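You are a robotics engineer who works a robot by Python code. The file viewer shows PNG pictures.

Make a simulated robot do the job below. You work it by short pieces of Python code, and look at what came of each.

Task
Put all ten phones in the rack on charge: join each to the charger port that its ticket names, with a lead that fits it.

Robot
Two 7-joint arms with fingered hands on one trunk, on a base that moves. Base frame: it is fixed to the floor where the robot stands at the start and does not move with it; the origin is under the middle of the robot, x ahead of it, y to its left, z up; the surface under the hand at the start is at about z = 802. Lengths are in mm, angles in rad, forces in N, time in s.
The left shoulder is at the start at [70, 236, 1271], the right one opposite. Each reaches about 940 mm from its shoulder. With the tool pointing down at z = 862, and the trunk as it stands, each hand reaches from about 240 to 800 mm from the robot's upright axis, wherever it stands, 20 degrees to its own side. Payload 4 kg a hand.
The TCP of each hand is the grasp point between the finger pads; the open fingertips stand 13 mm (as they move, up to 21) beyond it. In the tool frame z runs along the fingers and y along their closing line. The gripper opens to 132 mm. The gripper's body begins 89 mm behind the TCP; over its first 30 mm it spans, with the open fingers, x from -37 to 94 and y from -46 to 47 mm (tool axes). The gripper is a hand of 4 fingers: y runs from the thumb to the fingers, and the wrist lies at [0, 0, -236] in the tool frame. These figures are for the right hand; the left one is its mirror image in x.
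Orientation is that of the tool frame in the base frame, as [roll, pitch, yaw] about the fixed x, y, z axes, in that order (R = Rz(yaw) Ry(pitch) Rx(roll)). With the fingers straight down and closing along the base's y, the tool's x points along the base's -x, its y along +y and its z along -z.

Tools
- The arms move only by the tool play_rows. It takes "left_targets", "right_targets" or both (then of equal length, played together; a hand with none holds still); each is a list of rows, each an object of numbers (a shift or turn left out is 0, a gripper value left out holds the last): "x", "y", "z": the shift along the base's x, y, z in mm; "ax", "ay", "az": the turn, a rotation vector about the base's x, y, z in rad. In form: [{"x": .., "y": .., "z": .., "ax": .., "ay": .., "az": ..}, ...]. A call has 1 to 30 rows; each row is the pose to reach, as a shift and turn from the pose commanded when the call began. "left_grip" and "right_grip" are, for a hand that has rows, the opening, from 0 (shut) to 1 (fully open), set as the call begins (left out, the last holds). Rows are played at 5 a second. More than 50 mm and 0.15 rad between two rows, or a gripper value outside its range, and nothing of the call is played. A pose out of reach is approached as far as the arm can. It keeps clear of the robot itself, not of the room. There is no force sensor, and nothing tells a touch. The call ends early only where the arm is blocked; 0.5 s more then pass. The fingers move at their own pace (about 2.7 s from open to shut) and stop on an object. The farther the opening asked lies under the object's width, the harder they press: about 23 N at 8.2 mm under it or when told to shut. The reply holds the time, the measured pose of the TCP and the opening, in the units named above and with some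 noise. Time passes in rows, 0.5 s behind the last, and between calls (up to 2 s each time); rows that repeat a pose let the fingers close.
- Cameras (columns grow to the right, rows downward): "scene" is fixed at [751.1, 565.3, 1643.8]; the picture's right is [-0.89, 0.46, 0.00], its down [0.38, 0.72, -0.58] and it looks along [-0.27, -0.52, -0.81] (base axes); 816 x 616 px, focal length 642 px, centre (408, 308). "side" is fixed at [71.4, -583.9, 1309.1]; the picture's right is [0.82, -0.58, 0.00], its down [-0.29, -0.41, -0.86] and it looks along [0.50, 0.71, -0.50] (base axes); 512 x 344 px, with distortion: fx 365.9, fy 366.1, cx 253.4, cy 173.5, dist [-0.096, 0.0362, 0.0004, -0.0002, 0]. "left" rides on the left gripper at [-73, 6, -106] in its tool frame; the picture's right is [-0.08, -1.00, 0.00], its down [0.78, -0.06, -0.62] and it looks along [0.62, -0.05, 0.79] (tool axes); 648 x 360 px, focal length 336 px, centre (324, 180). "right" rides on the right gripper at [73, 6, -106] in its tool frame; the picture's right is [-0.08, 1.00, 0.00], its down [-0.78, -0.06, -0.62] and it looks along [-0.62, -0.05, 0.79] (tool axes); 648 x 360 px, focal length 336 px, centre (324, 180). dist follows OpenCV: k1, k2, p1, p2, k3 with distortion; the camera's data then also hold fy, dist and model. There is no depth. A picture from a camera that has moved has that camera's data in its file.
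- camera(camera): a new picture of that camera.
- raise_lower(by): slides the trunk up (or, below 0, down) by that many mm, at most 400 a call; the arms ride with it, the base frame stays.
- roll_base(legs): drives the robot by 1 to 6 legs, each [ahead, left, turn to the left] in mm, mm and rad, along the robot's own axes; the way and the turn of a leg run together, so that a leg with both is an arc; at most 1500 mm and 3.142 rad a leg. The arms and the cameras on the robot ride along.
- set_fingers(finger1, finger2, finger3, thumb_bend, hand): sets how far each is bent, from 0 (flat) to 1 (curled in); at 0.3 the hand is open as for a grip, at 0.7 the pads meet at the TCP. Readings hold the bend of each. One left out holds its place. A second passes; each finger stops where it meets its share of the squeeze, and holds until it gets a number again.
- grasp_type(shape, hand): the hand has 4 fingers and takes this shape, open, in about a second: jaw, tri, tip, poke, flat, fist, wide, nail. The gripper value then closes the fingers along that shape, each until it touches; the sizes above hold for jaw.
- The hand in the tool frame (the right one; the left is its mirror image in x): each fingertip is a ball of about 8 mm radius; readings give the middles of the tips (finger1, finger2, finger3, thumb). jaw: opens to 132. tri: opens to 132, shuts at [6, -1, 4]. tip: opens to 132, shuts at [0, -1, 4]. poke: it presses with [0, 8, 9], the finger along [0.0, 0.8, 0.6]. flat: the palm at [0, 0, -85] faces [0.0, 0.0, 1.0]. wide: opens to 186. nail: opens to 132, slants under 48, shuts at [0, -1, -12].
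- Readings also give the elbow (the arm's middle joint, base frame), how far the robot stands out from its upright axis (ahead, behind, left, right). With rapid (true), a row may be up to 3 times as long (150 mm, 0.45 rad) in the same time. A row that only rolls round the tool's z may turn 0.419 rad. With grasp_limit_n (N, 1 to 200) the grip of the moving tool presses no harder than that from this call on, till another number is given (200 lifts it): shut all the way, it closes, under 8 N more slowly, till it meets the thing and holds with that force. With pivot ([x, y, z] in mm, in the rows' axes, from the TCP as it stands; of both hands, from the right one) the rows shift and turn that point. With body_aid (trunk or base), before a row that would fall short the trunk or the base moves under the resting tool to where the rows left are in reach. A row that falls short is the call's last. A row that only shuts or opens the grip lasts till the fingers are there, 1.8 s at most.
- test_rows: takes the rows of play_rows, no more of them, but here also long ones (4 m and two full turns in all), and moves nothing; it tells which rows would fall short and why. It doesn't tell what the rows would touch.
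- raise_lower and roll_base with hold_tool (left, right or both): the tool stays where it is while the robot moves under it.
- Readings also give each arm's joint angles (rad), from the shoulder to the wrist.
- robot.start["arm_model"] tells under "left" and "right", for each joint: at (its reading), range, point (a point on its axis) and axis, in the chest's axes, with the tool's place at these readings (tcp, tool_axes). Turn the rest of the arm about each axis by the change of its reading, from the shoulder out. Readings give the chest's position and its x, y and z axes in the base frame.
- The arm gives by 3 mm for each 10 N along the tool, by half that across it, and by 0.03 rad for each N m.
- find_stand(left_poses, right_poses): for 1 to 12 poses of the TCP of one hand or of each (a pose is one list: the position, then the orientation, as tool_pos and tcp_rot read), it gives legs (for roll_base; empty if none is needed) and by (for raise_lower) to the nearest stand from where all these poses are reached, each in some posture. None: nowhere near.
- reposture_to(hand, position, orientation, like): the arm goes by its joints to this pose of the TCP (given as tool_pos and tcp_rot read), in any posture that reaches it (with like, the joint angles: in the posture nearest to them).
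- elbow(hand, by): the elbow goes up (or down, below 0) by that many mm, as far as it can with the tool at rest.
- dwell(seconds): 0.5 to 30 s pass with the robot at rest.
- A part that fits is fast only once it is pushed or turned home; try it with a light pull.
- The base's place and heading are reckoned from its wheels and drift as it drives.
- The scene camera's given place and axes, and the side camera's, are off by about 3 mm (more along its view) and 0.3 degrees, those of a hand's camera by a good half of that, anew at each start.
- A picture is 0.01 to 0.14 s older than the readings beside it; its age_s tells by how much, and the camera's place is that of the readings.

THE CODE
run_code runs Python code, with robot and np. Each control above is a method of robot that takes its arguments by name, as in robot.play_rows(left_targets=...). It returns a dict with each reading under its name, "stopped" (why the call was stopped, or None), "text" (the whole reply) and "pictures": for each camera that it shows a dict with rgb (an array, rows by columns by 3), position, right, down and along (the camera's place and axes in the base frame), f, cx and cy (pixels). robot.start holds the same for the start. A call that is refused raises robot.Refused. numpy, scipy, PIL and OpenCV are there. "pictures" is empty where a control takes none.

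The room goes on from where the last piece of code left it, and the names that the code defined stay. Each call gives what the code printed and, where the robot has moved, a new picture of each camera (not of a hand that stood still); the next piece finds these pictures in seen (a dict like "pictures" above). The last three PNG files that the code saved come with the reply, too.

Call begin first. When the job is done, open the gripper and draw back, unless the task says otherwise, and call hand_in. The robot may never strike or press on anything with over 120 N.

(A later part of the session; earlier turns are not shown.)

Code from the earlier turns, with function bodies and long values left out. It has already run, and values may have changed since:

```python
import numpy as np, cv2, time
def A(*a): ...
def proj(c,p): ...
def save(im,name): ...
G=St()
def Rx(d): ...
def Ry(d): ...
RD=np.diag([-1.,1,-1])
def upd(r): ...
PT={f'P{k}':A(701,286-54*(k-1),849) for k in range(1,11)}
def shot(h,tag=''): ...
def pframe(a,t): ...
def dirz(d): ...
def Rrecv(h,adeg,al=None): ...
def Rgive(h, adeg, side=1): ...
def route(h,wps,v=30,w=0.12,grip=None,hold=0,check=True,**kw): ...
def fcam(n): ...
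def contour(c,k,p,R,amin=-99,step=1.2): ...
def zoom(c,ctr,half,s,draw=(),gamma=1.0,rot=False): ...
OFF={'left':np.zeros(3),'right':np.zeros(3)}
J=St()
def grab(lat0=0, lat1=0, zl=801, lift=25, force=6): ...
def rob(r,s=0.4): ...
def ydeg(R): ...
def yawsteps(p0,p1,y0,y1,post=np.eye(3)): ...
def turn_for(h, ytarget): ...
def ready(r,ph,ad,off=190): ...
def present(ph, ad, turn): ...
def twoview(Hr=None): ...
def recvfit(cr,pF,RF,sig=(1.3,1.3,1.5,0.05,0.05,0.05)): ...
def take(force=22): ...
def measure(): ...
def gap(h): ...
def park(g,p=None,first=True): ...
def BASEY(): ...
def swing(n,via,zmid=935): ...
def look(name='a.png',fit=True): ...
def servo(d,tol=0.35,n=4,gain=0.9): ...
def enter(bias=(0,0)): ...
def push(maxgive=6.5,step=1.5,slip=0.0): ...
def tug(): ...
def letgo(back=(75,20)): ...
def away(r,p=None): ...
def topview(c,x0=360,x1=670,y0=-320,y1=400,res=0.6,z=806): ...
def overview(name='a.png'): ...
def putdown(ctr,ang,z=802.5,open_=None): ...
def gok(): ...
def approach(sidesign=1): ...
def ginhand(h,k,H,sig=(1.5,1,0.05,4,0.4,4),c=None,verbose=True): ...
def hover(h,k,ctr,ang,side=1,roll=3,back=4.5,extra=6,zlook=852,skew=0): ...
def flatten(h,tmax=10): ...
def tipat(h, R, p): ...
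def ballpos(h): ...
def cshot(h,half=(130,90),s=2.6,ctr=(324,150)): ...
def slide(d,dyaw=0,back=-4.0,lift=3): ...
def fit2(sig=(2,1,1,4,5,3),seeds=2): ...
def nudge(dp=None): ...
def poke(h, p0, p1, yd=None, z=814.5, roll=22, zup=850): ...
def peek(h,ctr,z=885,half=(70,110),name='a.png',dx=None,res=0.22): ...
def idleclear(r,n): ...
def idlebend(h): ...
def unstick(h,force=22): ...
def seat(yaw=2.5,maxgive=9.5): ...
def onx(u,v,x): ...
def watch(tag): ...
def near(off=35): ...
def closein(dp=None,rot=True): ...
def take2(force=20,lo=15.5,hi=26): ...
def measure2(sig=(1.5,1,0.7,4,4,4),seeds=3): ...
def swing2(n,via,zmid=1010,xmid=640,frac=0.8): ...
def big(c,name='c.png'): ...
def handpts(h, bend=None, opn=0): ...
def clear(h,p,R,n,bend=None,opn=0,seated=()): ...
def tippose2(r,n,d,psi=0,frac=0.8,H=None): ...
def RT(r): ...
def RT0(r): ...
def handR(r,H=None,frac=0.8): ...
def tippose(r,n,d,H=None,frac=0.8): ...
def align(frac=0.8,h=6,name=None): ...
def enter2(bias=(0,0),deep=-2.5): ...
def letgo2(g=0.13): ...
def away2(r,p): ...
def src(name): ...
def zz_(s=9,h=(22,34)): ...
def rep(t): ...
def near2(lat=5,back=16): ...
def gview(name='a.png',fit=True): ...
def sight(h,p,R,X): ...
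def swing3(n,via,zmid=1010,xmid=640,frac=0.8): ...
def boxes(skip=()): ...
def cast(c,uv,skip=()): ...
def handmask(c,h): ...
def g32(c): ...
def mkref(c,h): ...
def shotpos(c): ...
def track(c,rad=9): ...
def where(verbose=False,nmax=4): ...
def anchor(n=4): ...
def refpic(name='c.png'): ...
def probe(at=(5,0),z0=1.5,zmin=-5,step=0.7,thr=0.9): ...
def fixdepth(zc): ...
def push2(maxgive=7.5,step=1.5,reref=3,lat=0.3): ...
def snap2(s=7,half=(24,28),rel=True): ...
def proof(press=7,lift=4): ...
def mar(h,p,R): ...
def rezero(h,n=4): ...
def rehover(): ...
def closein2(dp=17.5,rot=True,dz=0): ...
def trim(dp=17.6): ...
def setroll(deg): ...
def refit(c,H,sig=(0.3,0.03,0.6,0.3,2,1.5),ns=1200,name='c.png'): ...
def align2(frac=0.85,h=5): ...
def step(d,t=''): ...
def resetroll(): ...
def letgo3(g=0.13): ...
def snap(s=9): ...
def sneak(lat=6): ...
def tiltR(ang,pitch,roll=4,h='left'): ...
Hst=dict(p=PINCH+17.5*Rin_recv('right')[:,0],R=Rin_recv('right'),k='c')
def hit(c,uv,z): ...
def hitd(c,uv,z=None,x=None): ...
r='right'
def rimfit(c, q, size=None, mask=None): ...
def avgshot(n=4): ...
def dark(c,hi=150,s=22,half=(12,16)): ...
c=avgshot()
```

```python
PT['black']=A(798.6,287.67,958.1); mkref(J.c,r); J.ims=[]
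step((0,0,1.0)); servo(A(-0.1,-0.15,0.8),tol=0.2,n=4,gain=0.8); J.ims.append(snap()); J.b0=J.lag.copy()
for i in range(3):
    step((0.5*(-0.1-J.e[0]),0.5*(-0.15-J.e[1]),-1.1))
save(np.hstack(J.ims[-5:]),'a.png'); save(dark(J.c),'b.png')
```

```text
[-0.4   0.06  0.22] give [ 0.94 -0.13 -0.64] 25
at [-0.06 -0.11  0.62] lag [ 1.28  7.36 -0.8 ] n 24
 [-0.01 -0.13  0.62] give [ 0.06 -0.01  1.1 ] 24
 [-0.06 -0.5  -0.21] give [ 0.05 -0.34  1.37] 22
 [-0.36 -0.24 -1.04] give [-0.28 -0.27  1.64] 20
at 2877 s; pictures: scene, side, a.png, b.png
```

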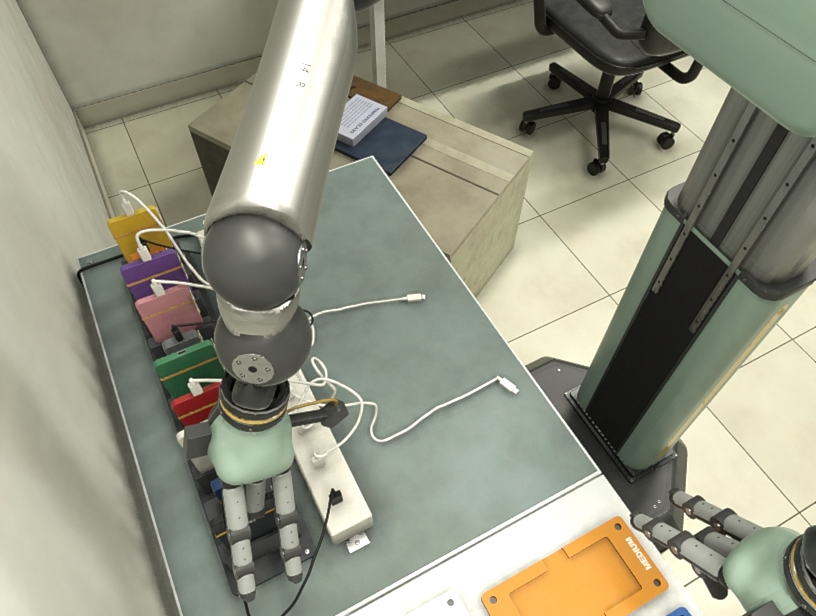

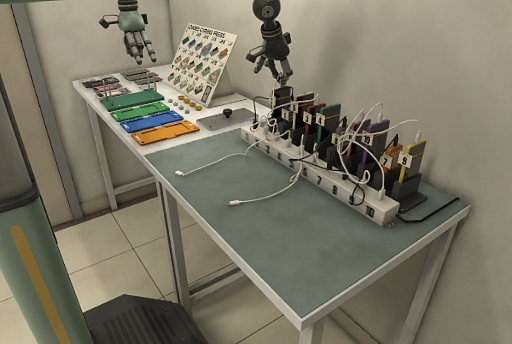

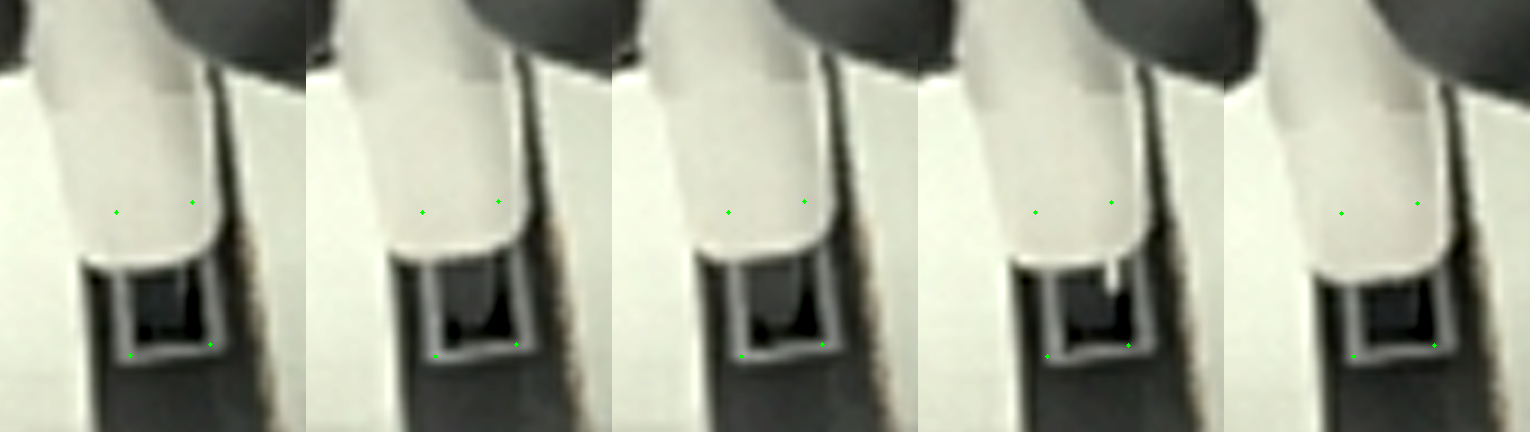

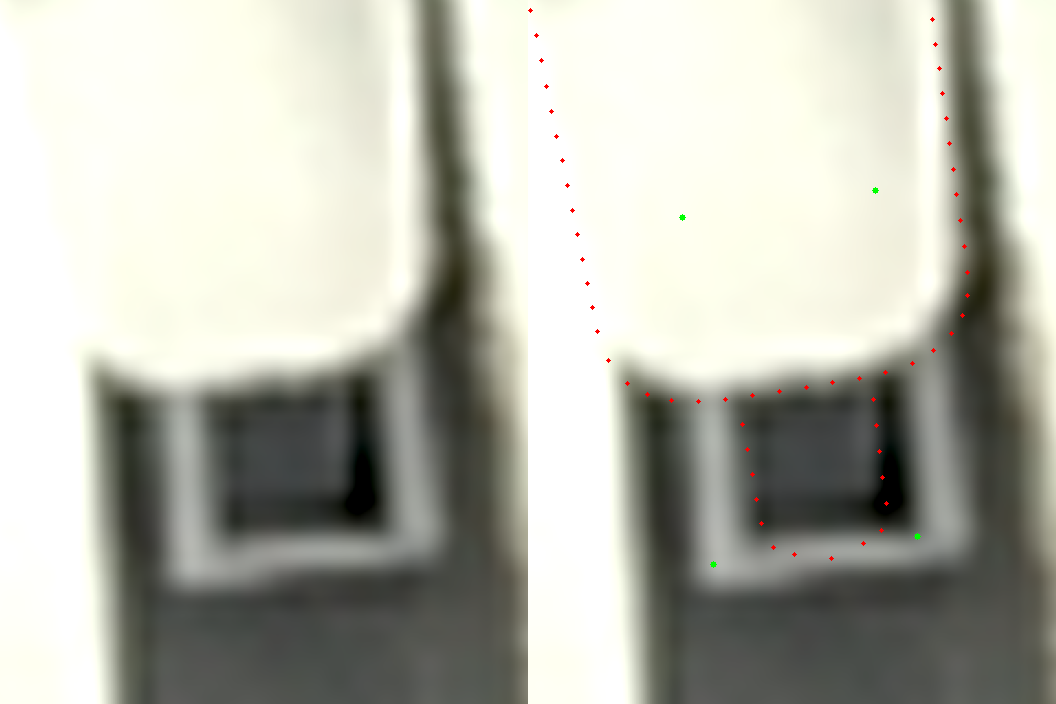

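```python
mkref(J.c,r); ok=push2(lat=0,step=1.3,maxgive=7.5); print(ok)
```

```text
push [-0.31 -0.21 -1.27] give 2.7 26
push [ 0.06 -0.15 -1.9 ] give 3.4 23
push [ 0.02  0.04 -2.86] give 3.7 23
push [ 0.26 -0.5  -3.17] give 4.7 20
push [ 0.3   0.16 -3.85] give 5.3 20
push [ 0.53  0.9  -4.64] give 5.8 18
push [-0.03  0.5  -7.13] give 4.6 19
push [ 0.22  0.62 -7.34] give 5.7 14
relaxed [-0.63  0.24 -6.03] give [-0.47  0.18  1.32]
True
at 2885 s; pictures: scene, right, side, b.png
```

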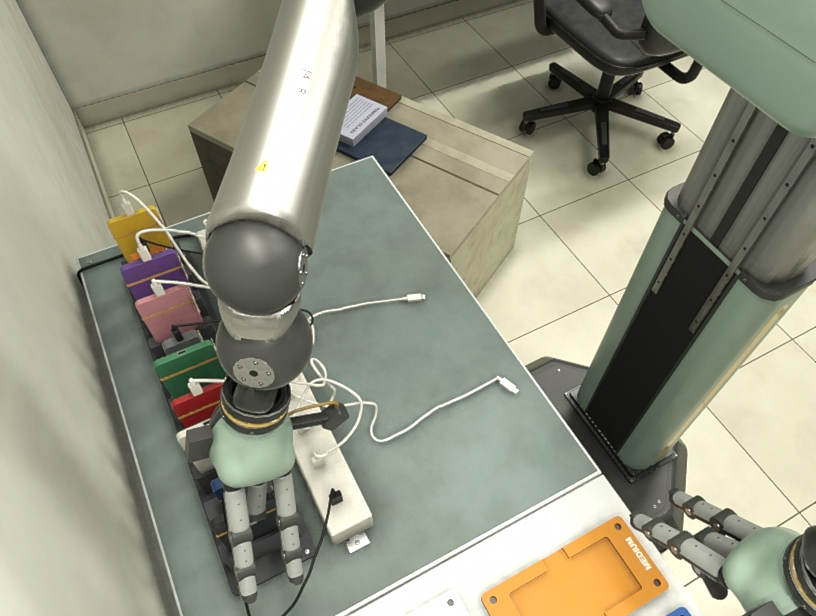

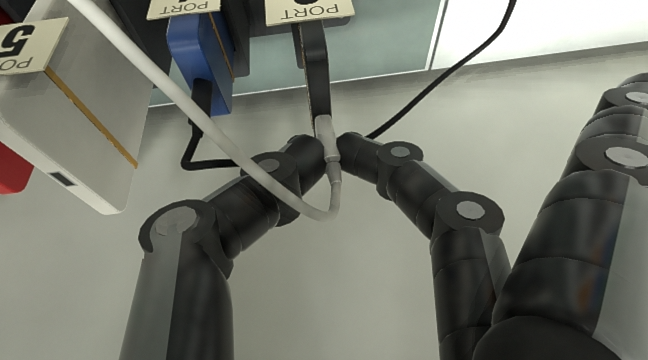

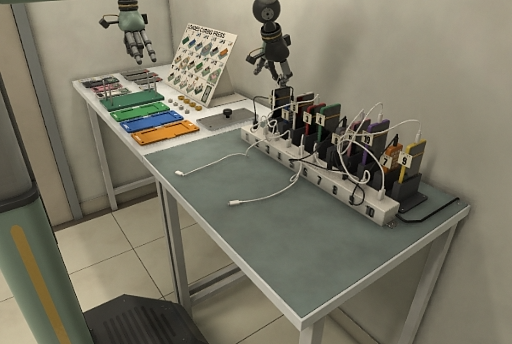

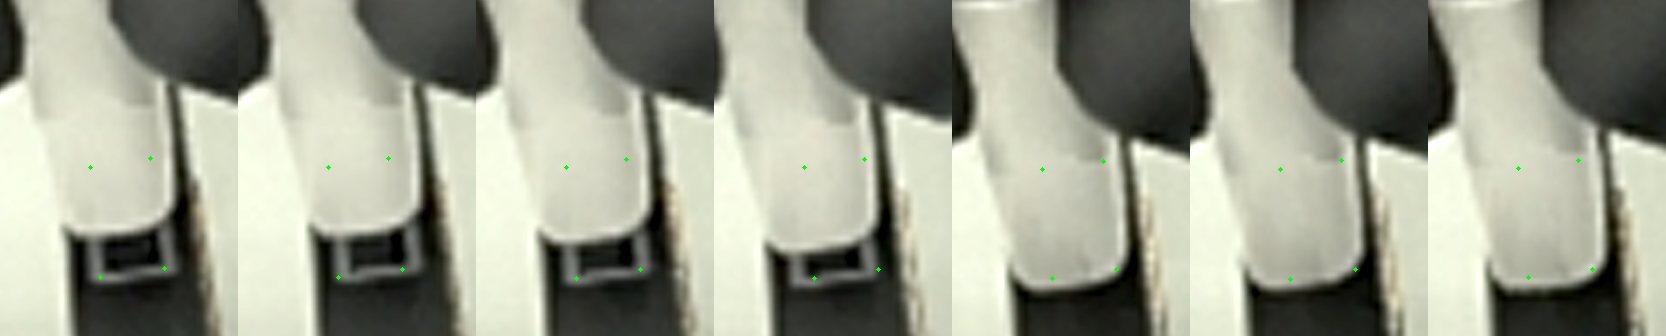

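```python
mkref(J.c,r); proof(6,4.2)
```

```text
now [-0.64  0.25 -6.04] give [-0.48  0.19  1.31] 25
press [ 0.27  0.96 -7.2 ] give [0.31 0.77 6.14] 16
back [-0.47  0.18 -6.5 ] give [-0.35  0.09  0.84] 20
up [-0.52  0.28 -3.57] give [-0.39  0.23 -0.43] 14
rest [ 0.16 -1.16 -6.99] give [ 0.28 -1.26  0.35] 11
at 2892 s; pictures: scene, side, a.png
```

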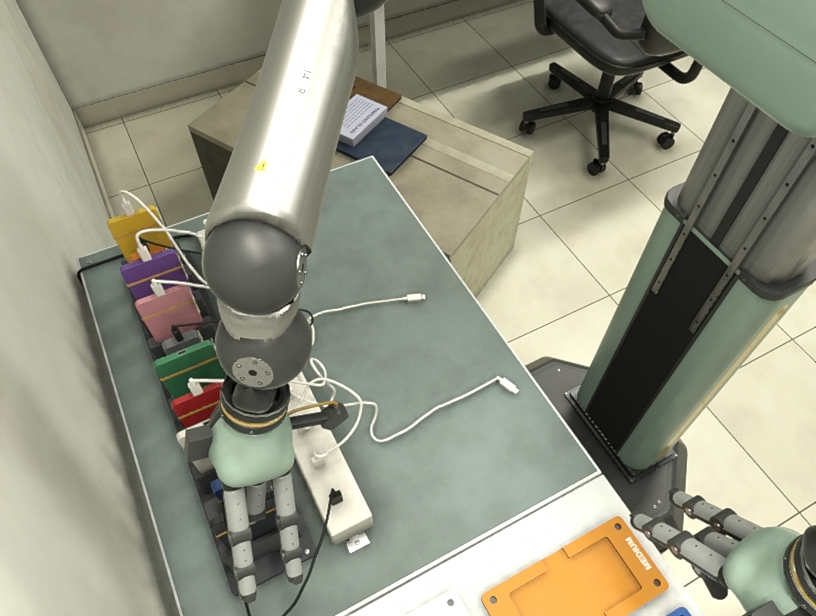

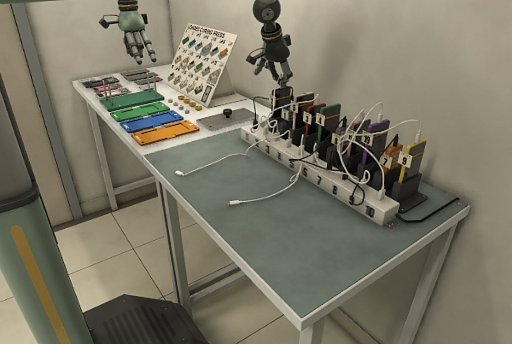

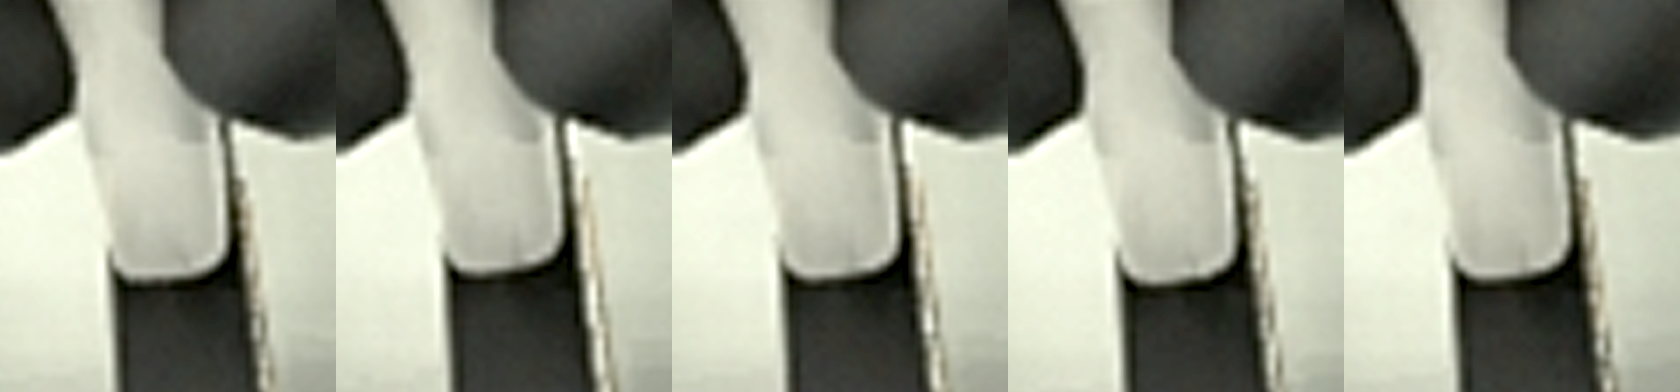

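```python
letgo3()
p0,R0=G.cmd[r]; route(r,[(A(620,220,1090),R0),(A(520,20,1070),RD)],v=30,w=0.1,hold=1)
overview('a.png'); save(zoom(fcam('scene'),(280,430),(150,110),4),'b.png')
```

```text
at 2902 s; pictures: scene, right, side, c.png, a.png, b.png
```

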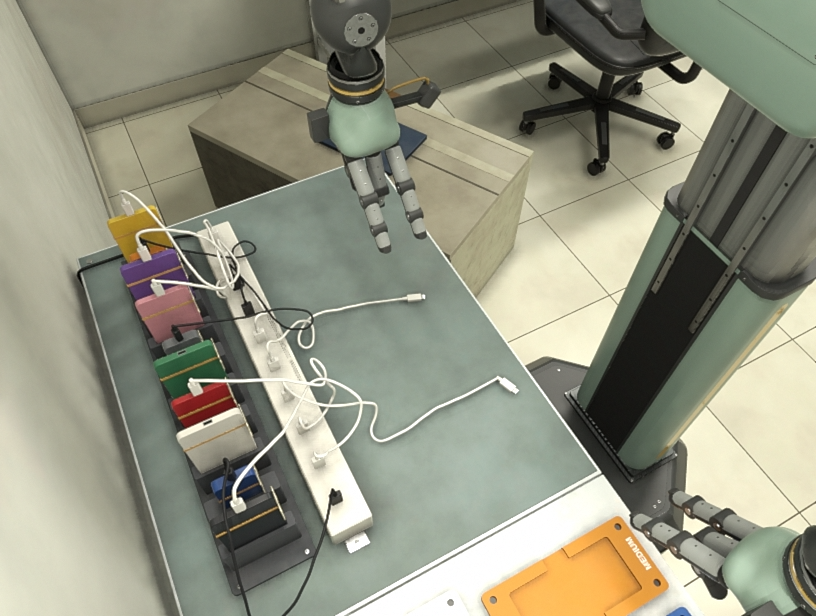

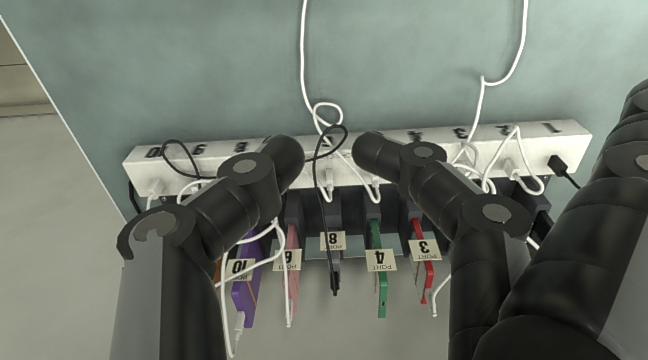

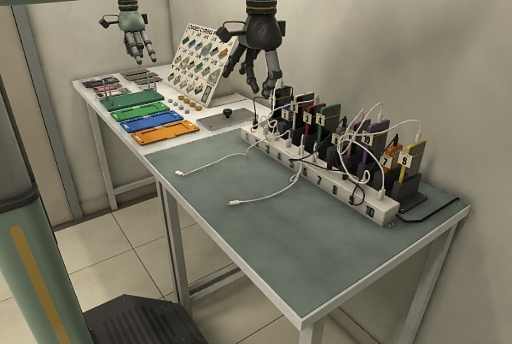

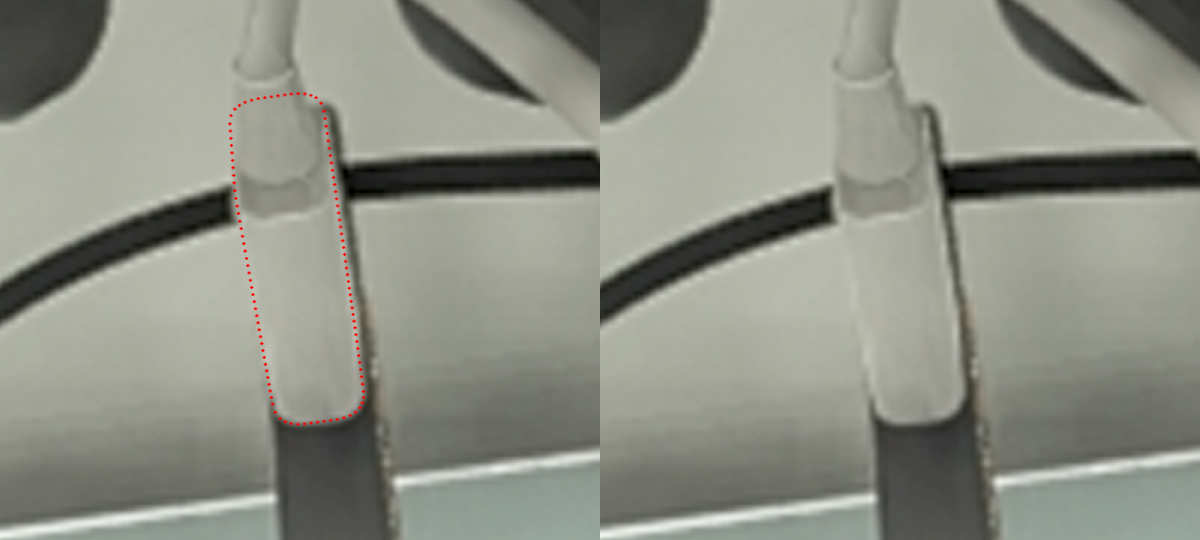

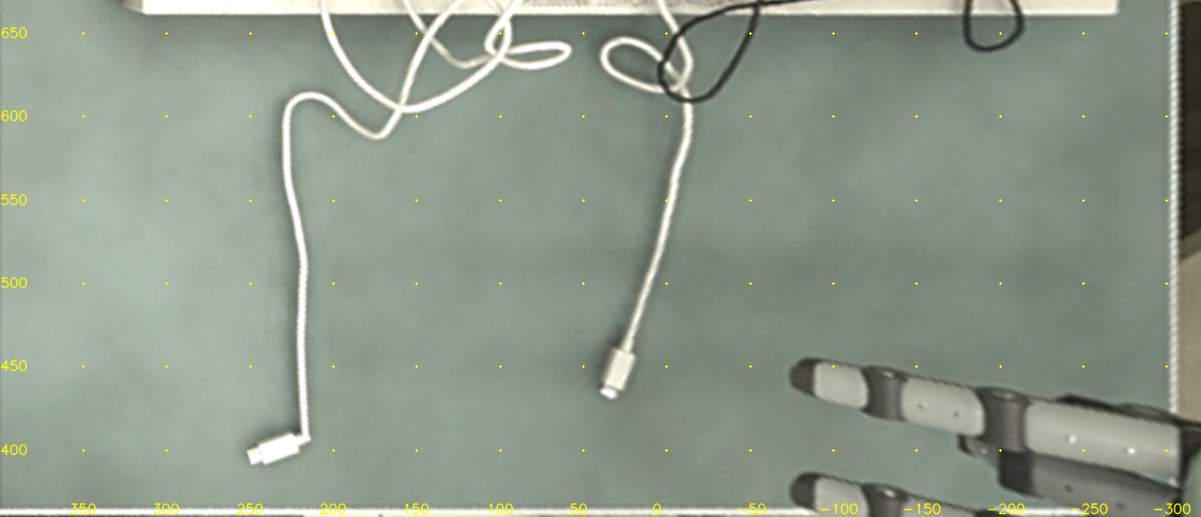

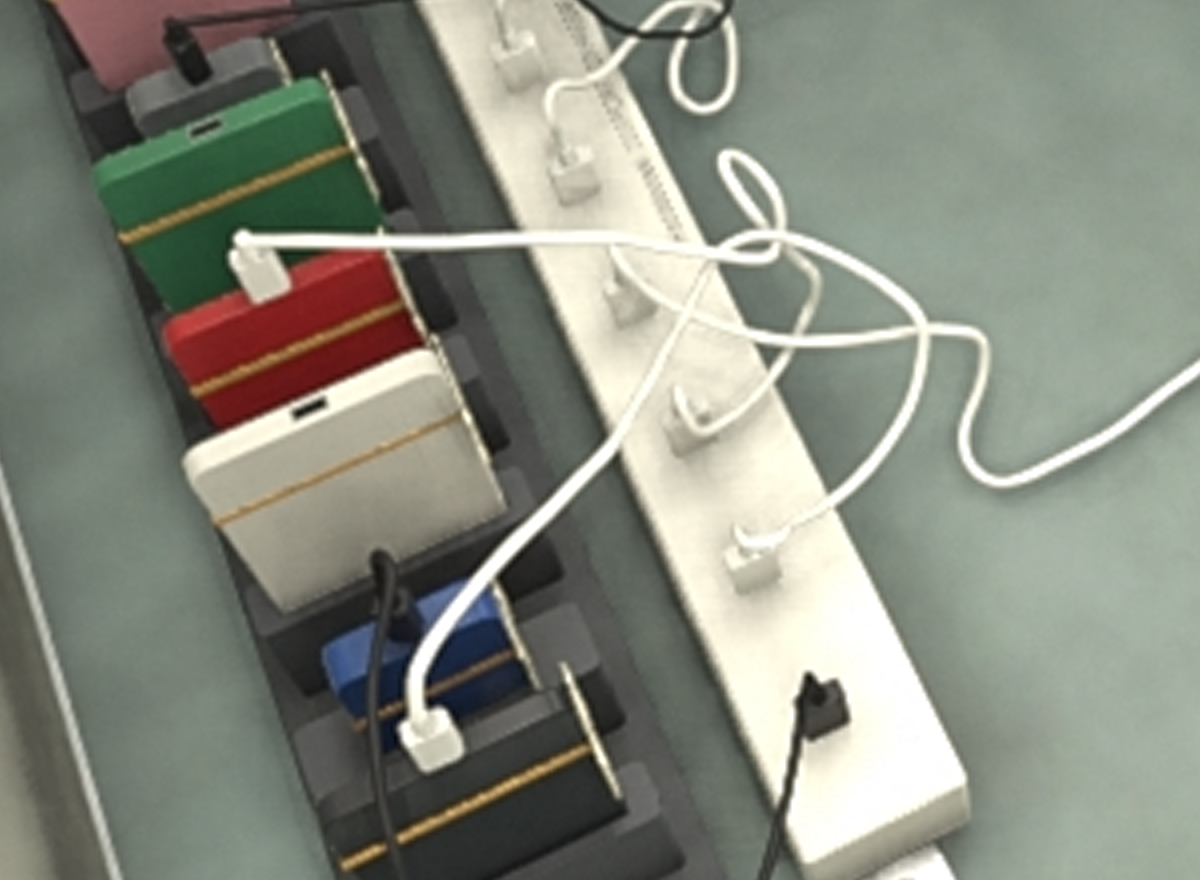

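```python
print(G.last['robot x, y, heading'])
bx,by=G.last['robot x, y, heading'][:2]
for (X,Y) in [(120,218),(120,137),(80,137),(80,100)]:
    dd=A(X-bx,Y-by,0); o=[]
    for q,ang in [((401,240),108),((445,30),163)]:
        o.append([mar('left',A(*q,z)-dd,Rgive('left',ang,1)@Rx(-3))[0] for z in (803,852,900)])
    for nn in ('green','white'):
        p,R=tippose('right',nn,(0,0,0),Hst); o.append(mar('right',p-dd,R)[0])
    for ph in [(470,190,940),(480,150,940),(480,100,940)]:
        Rr=Rrecv('right',55); o.append((mar('right',A(ph)-dd,Rr)[0],mar('right',A(ph)-Rr[:,2]*190+A(0,0,20)-dd,Rr)[0],mar('left',A(ph)-dd,Rgive('left',55,1))[0]))
    print(X,Y,o)
```

```text
[120.4, 218.0, 0.007]
120 218 [[0.27, 0.32, 0.37], [0.05, 0.05, 0.05], 0.57, 0.54, (0.09, 0.35, 0.37), (0.09, 0.54, 0.27), (0.21, 0.6, 0.17)]
120 137 [[0.23, 0.27, 0.31], [0.19, 0.21, 0.23], 0.57, 0.35, (0.23, 0.17, 0.38), (0.08, 0.26, 0.4), (0.08, 0.39, 0.35)]
80 137 [[0.24, 0.28, 0.33], [0.18, 0.21, 0.24], 0.56, 0.26, (0.18, 0.19, 0.37), (0.18, 0.3, 0.39), (0.17, 0.44, 0.35)]
80 100 [[0.22, 0.26, 0.3], [0.28, 0.32, 0.34], 0.47, 0.11, (0.2, 0.11, 0.35), (0.2, 0.21, 0.37), (0.18, 0.39, 0.39)]
at 2902 s; pictures: none, as the robot has not moved
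```

```python
OFF['left']=OFF['left']+A(0.7,2.3,-0.5)
route('right',[(A(490,-80,1060),RD)],v=30)
try:
    hover('left','c',(400,227),108,side=1,roll=3,back=5.2,extra=6)
except RuntimeError as e: print(e)
c=shot('left'); save(cv2.resize(c['rgb'],None,fx=2,fy=2,interpolation=cv2.INTER_CUBIC),'b.png')
```

```text
look [398.2  236.52 804.05] 109.60374283718924 5.65
hover [398.06 237.02 804.05] 109.86097751551148 5.27 [ 0.51 -0.08  0.    0.52 -0.25  0.26]
at 2912 s; pictures: scene, right, left, side, a.png, b.png
```

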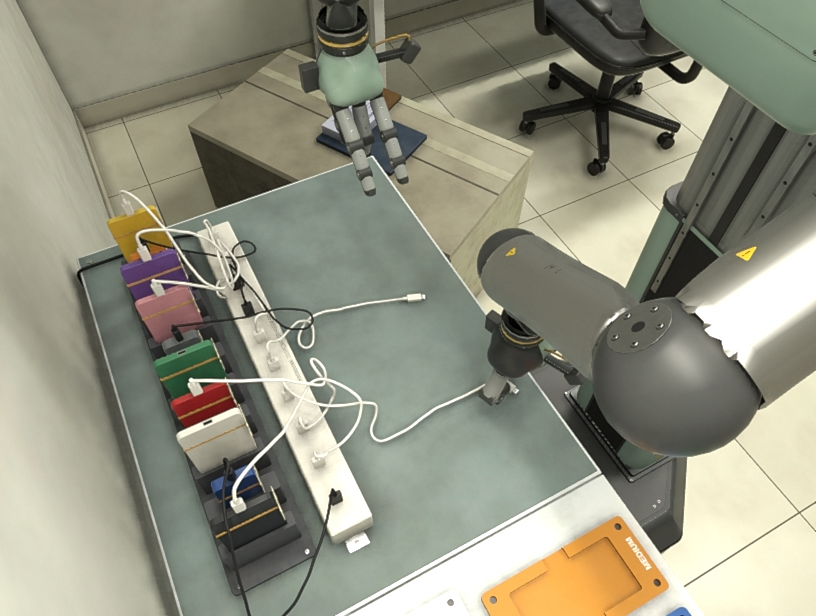

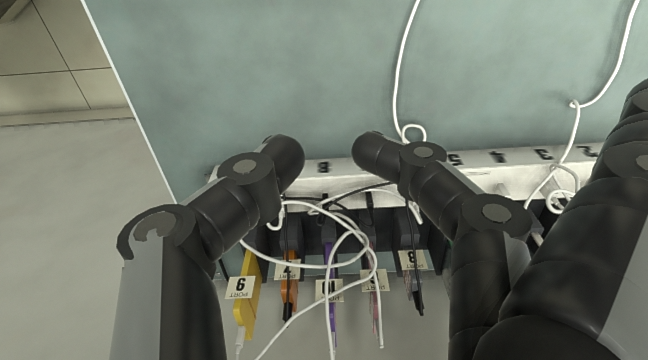

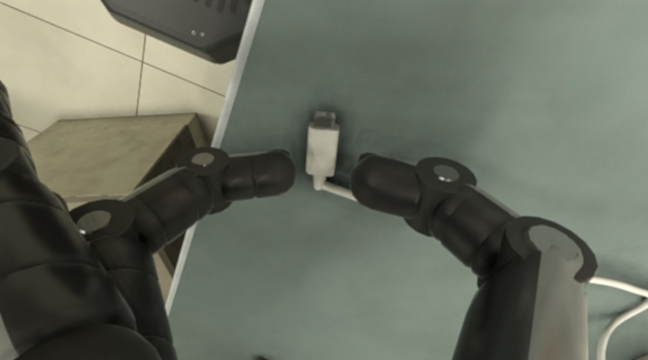

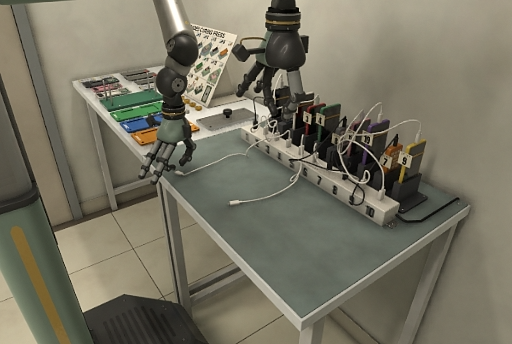

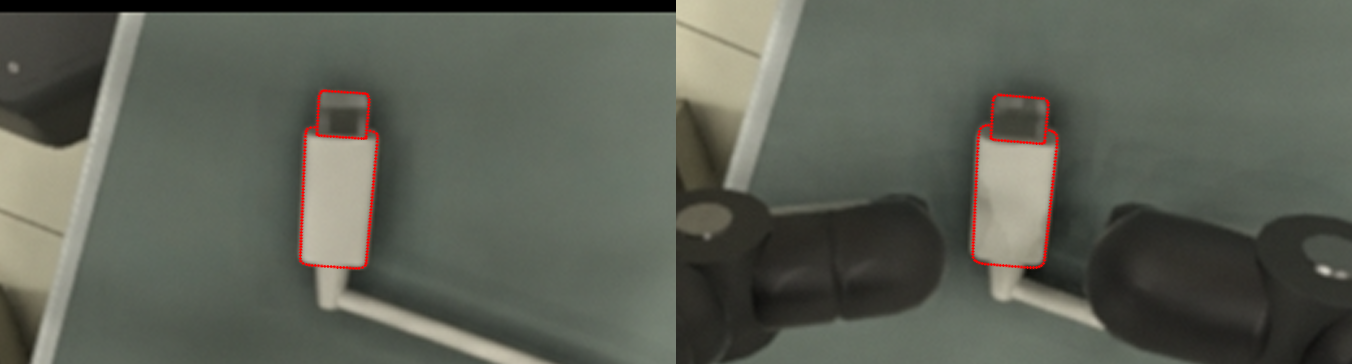

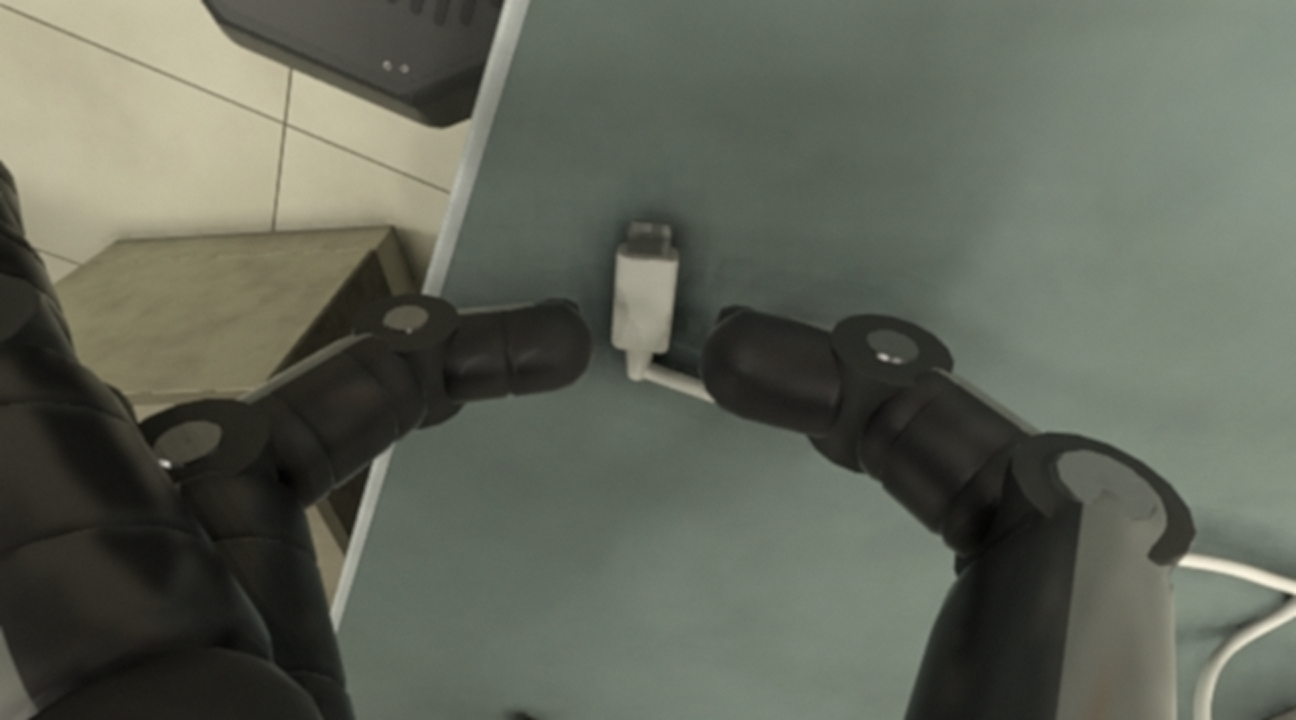

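```python
rehover(); grab(); print(gok())
```

```text
hover [398.05 236.94 804.04] 109.91247495203133 5.29 [-0.07  0.02  0.01  0.87 -0.21  0.05]
err [ 0.37  0.27 -0.9 ]
landed z 801.1
closed 8.8 z 800.2
in giver [-6.06 -1.22 -1.5 ] rot [ 1.64  0.2  -0.06] 3.59 w 7.3
True
at 2918 s; pictures: scene, left, side, a.png, b.png
```

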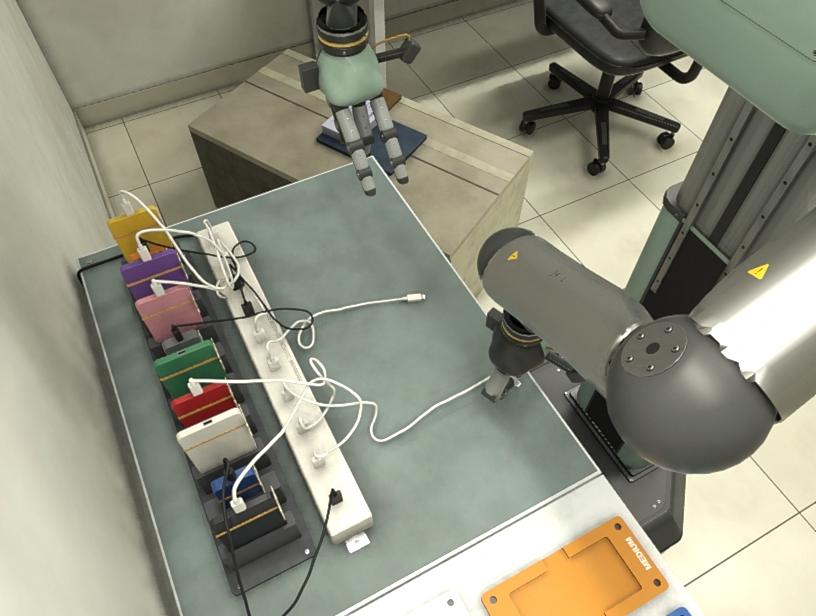

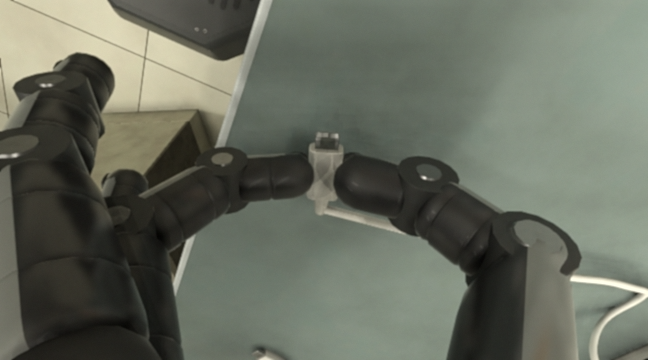

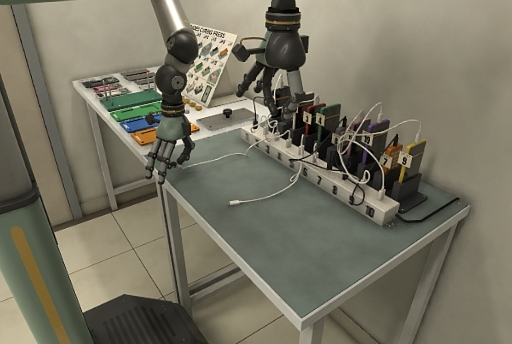

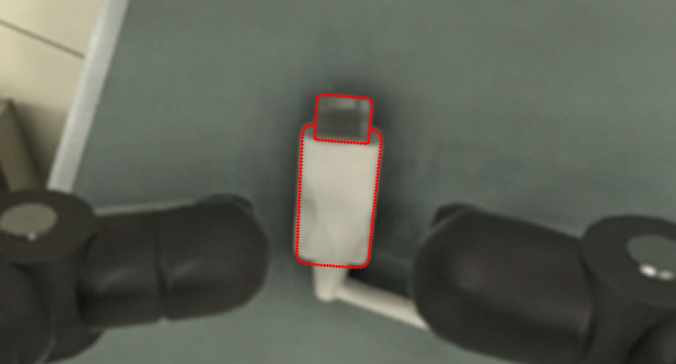

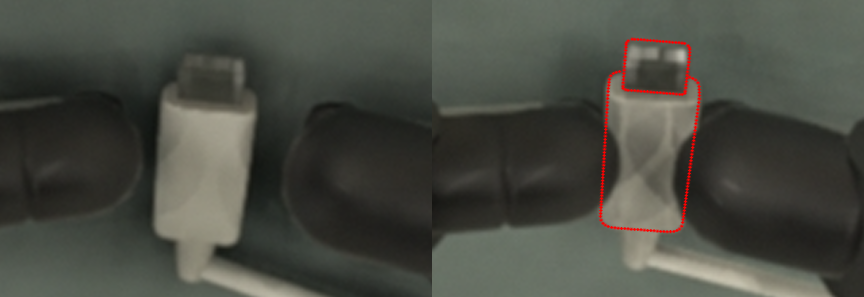

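```python
Rr=Rrecv('right',55)
for ph in [(450,250,940),(460,270,940),(480,260,940),(470,240,950)]:
    print(ph,mar('right',A(ph),Rr)[0],mar('right',A(ph)-Rr[:,2]*190+A(0,0,20),Rr)[0],mar('left',A(ph),pframe(dirz(55),[0,0,1])@J.Hg['R'].T)[0])
ph=(460,270,940)
present(ph,55,-1); ready('right',ph,55); gview('b.png')
```

```text
(450, 250, 940) 0.09 0.21 0.38
(460, 270, 940) 0.27 0.23 0.36
(480, 260, 940) 0.19 0.24 0.37
(470, 240, 950) 0.11 0.23 0.41
in giver [-6.83 -1.69 -1.53] rot [ 3.3  -0.43 -0.23] 3.49 w 5.4
at 2933 s; pictures: scene, right, left, side, b.png
```

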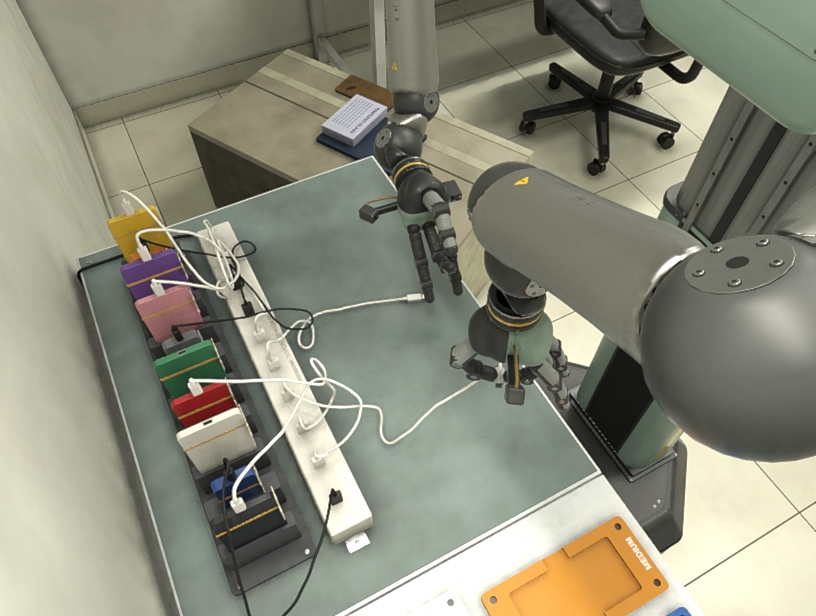

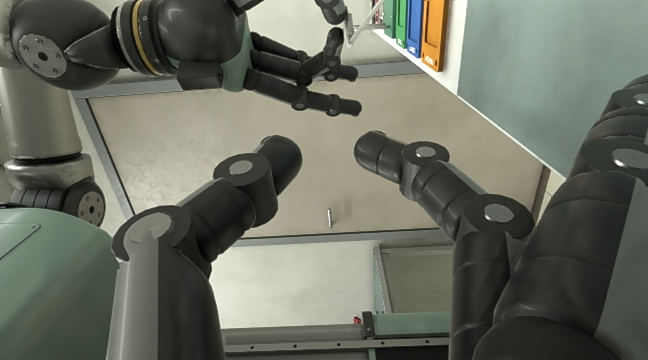

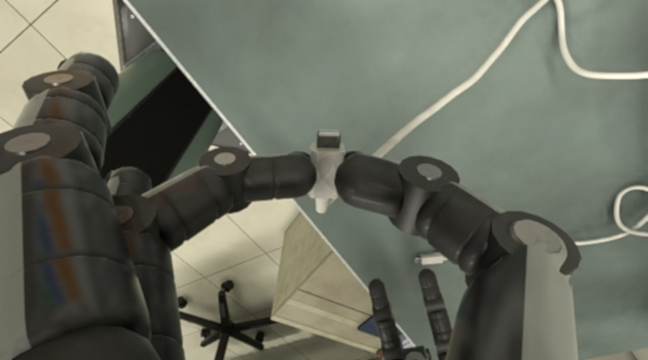

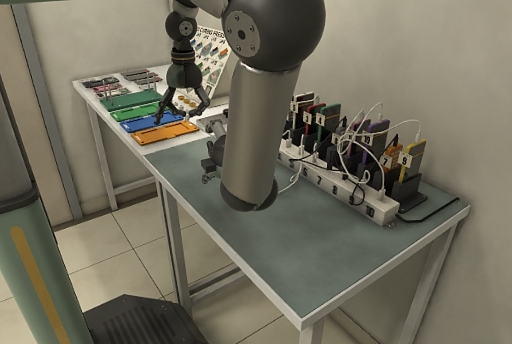

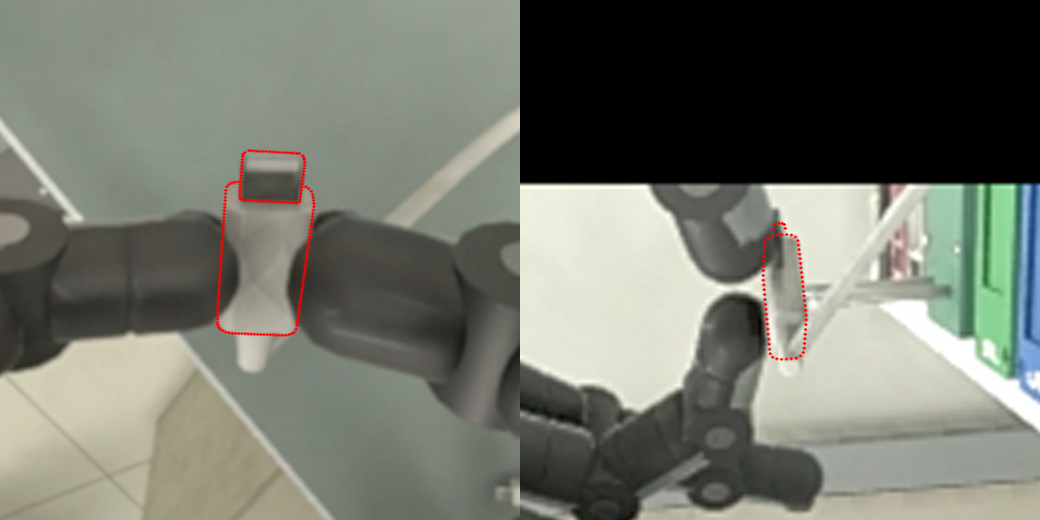

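```python
near2(); fit2(); closein2(18); fit2(sig=(1,1,0.7,3,3,3))
```

```text
fit2 [-0.49 -0.03 -0.59  2.27  0.36 -0.29  0.19  0.08 -0.35] 4.05 giver [-6.35 -1.72 -0.91] pinch in plug [-32.12   2.3   -0.92] rot [ 2.36  0.4  -0.15]
closein [14.12 -2.3   0.92]
fit2 [-0.18 -0.09 -0.22  1.11  0.52 -0.19  0.2  -0.32  0.7 ] 3.55 giver [-6.16 -1.8  -0.64] pinch in plug [-17.18   1.27   2.53] rot [ 1.21  0.58 -0.55]
at 2939 s; pictures: scene, right, side, a.png
```

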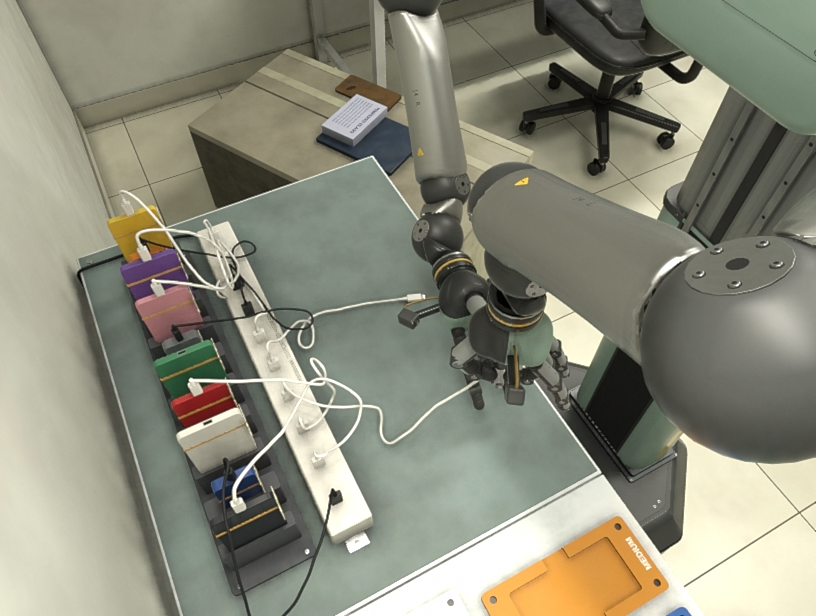

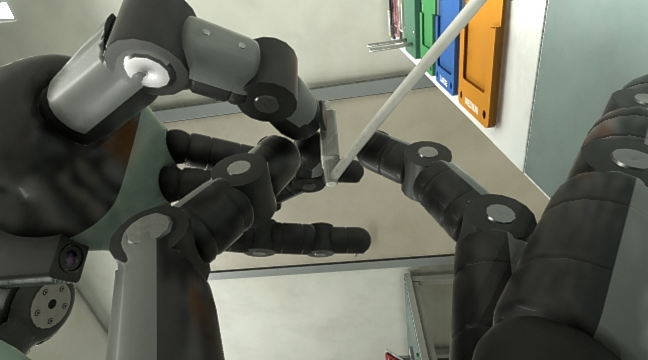

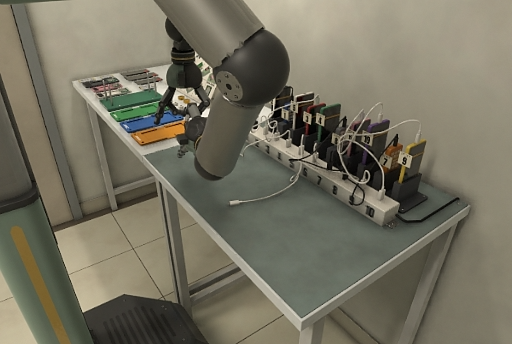

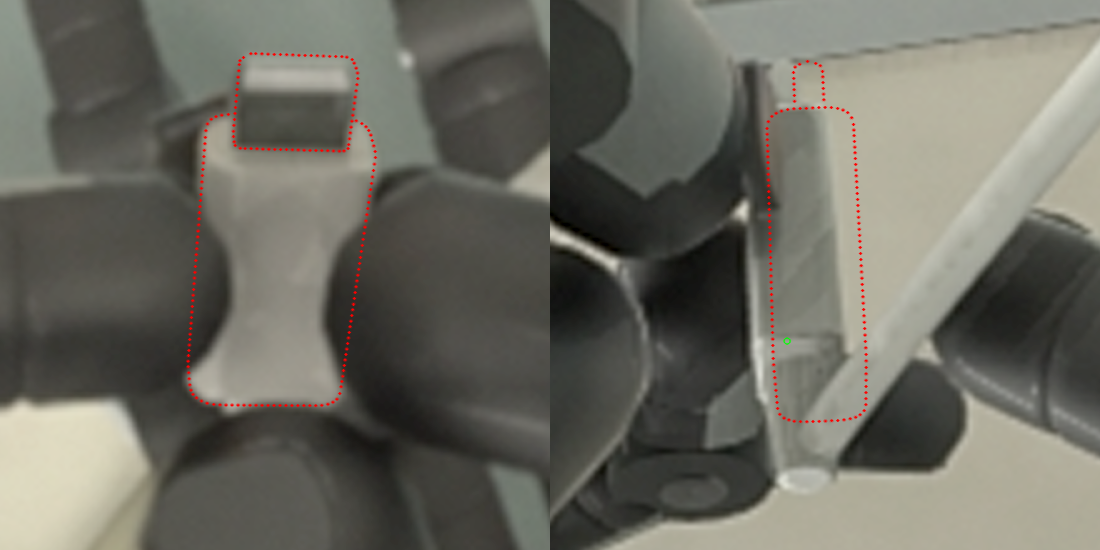

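```python
J.Hg=dict(J.Hg,p=J.Hg['p']+A(-1.7,0.2,-2.5),R=J.Hg['R']@Ry(-2.5)@Rx(-3)); fit2(sig=(0.7,0.5,0.5,3,2.5,2),seeds=3)
```

```text
fit2 [-0.36 -0.01 -0.27  0.44  0.89  0.91 -0.27  0.06  0.74] 3.69 giver [-7.51 -1.51 -2.78] pinch in plug [-18.51   0.4    0.96] rot [-1.37 -1.    0.28]
at 2939 s; pictures: a.png
```

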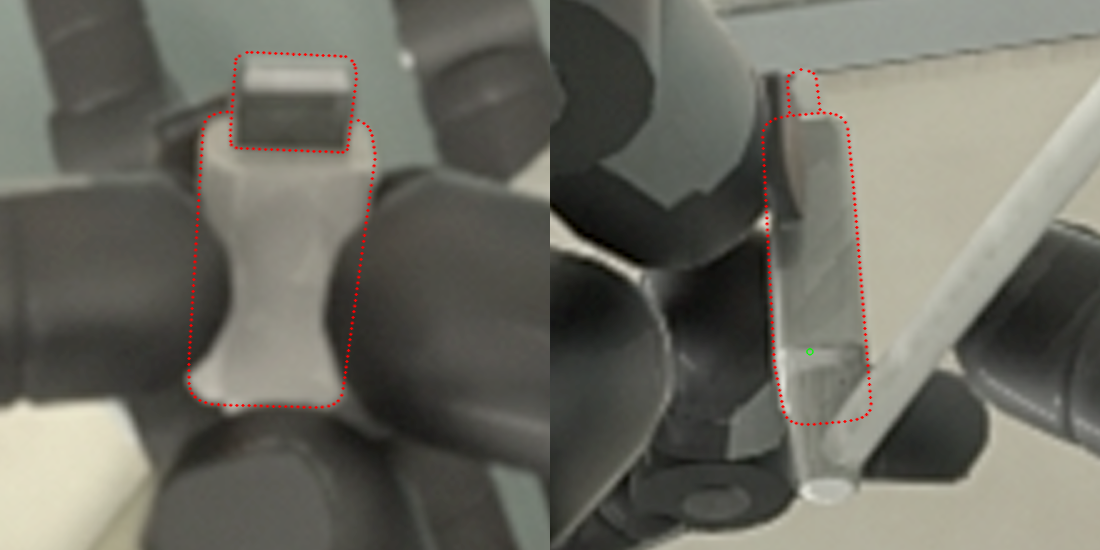

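```python
trim(18.1); take2()
```

```text
trim [ 0.41 -0.4  -0.48]
receiver gap 20.0 [[23.0, 84.0, 1.9], [0.0, 9.4, 5.3], [-23.5, 83.0, 2.2], [-0.3, -10.6, 4.5]]
receiver gap 20.0 [[22.5, 85.1, 1.4], [0.0, 9.4, 5.3], [-22.6, 78.5, 2.4], [0.6, -10.6, 2.9]]
in receiver [16.91  0.54 -0.94] rot [ 2.58 -4.96 -0.99] rel [0.01 0.14 0.19] 3.62
at 2950 s; pictures: scene, right, left, side, c.png, b.png
```

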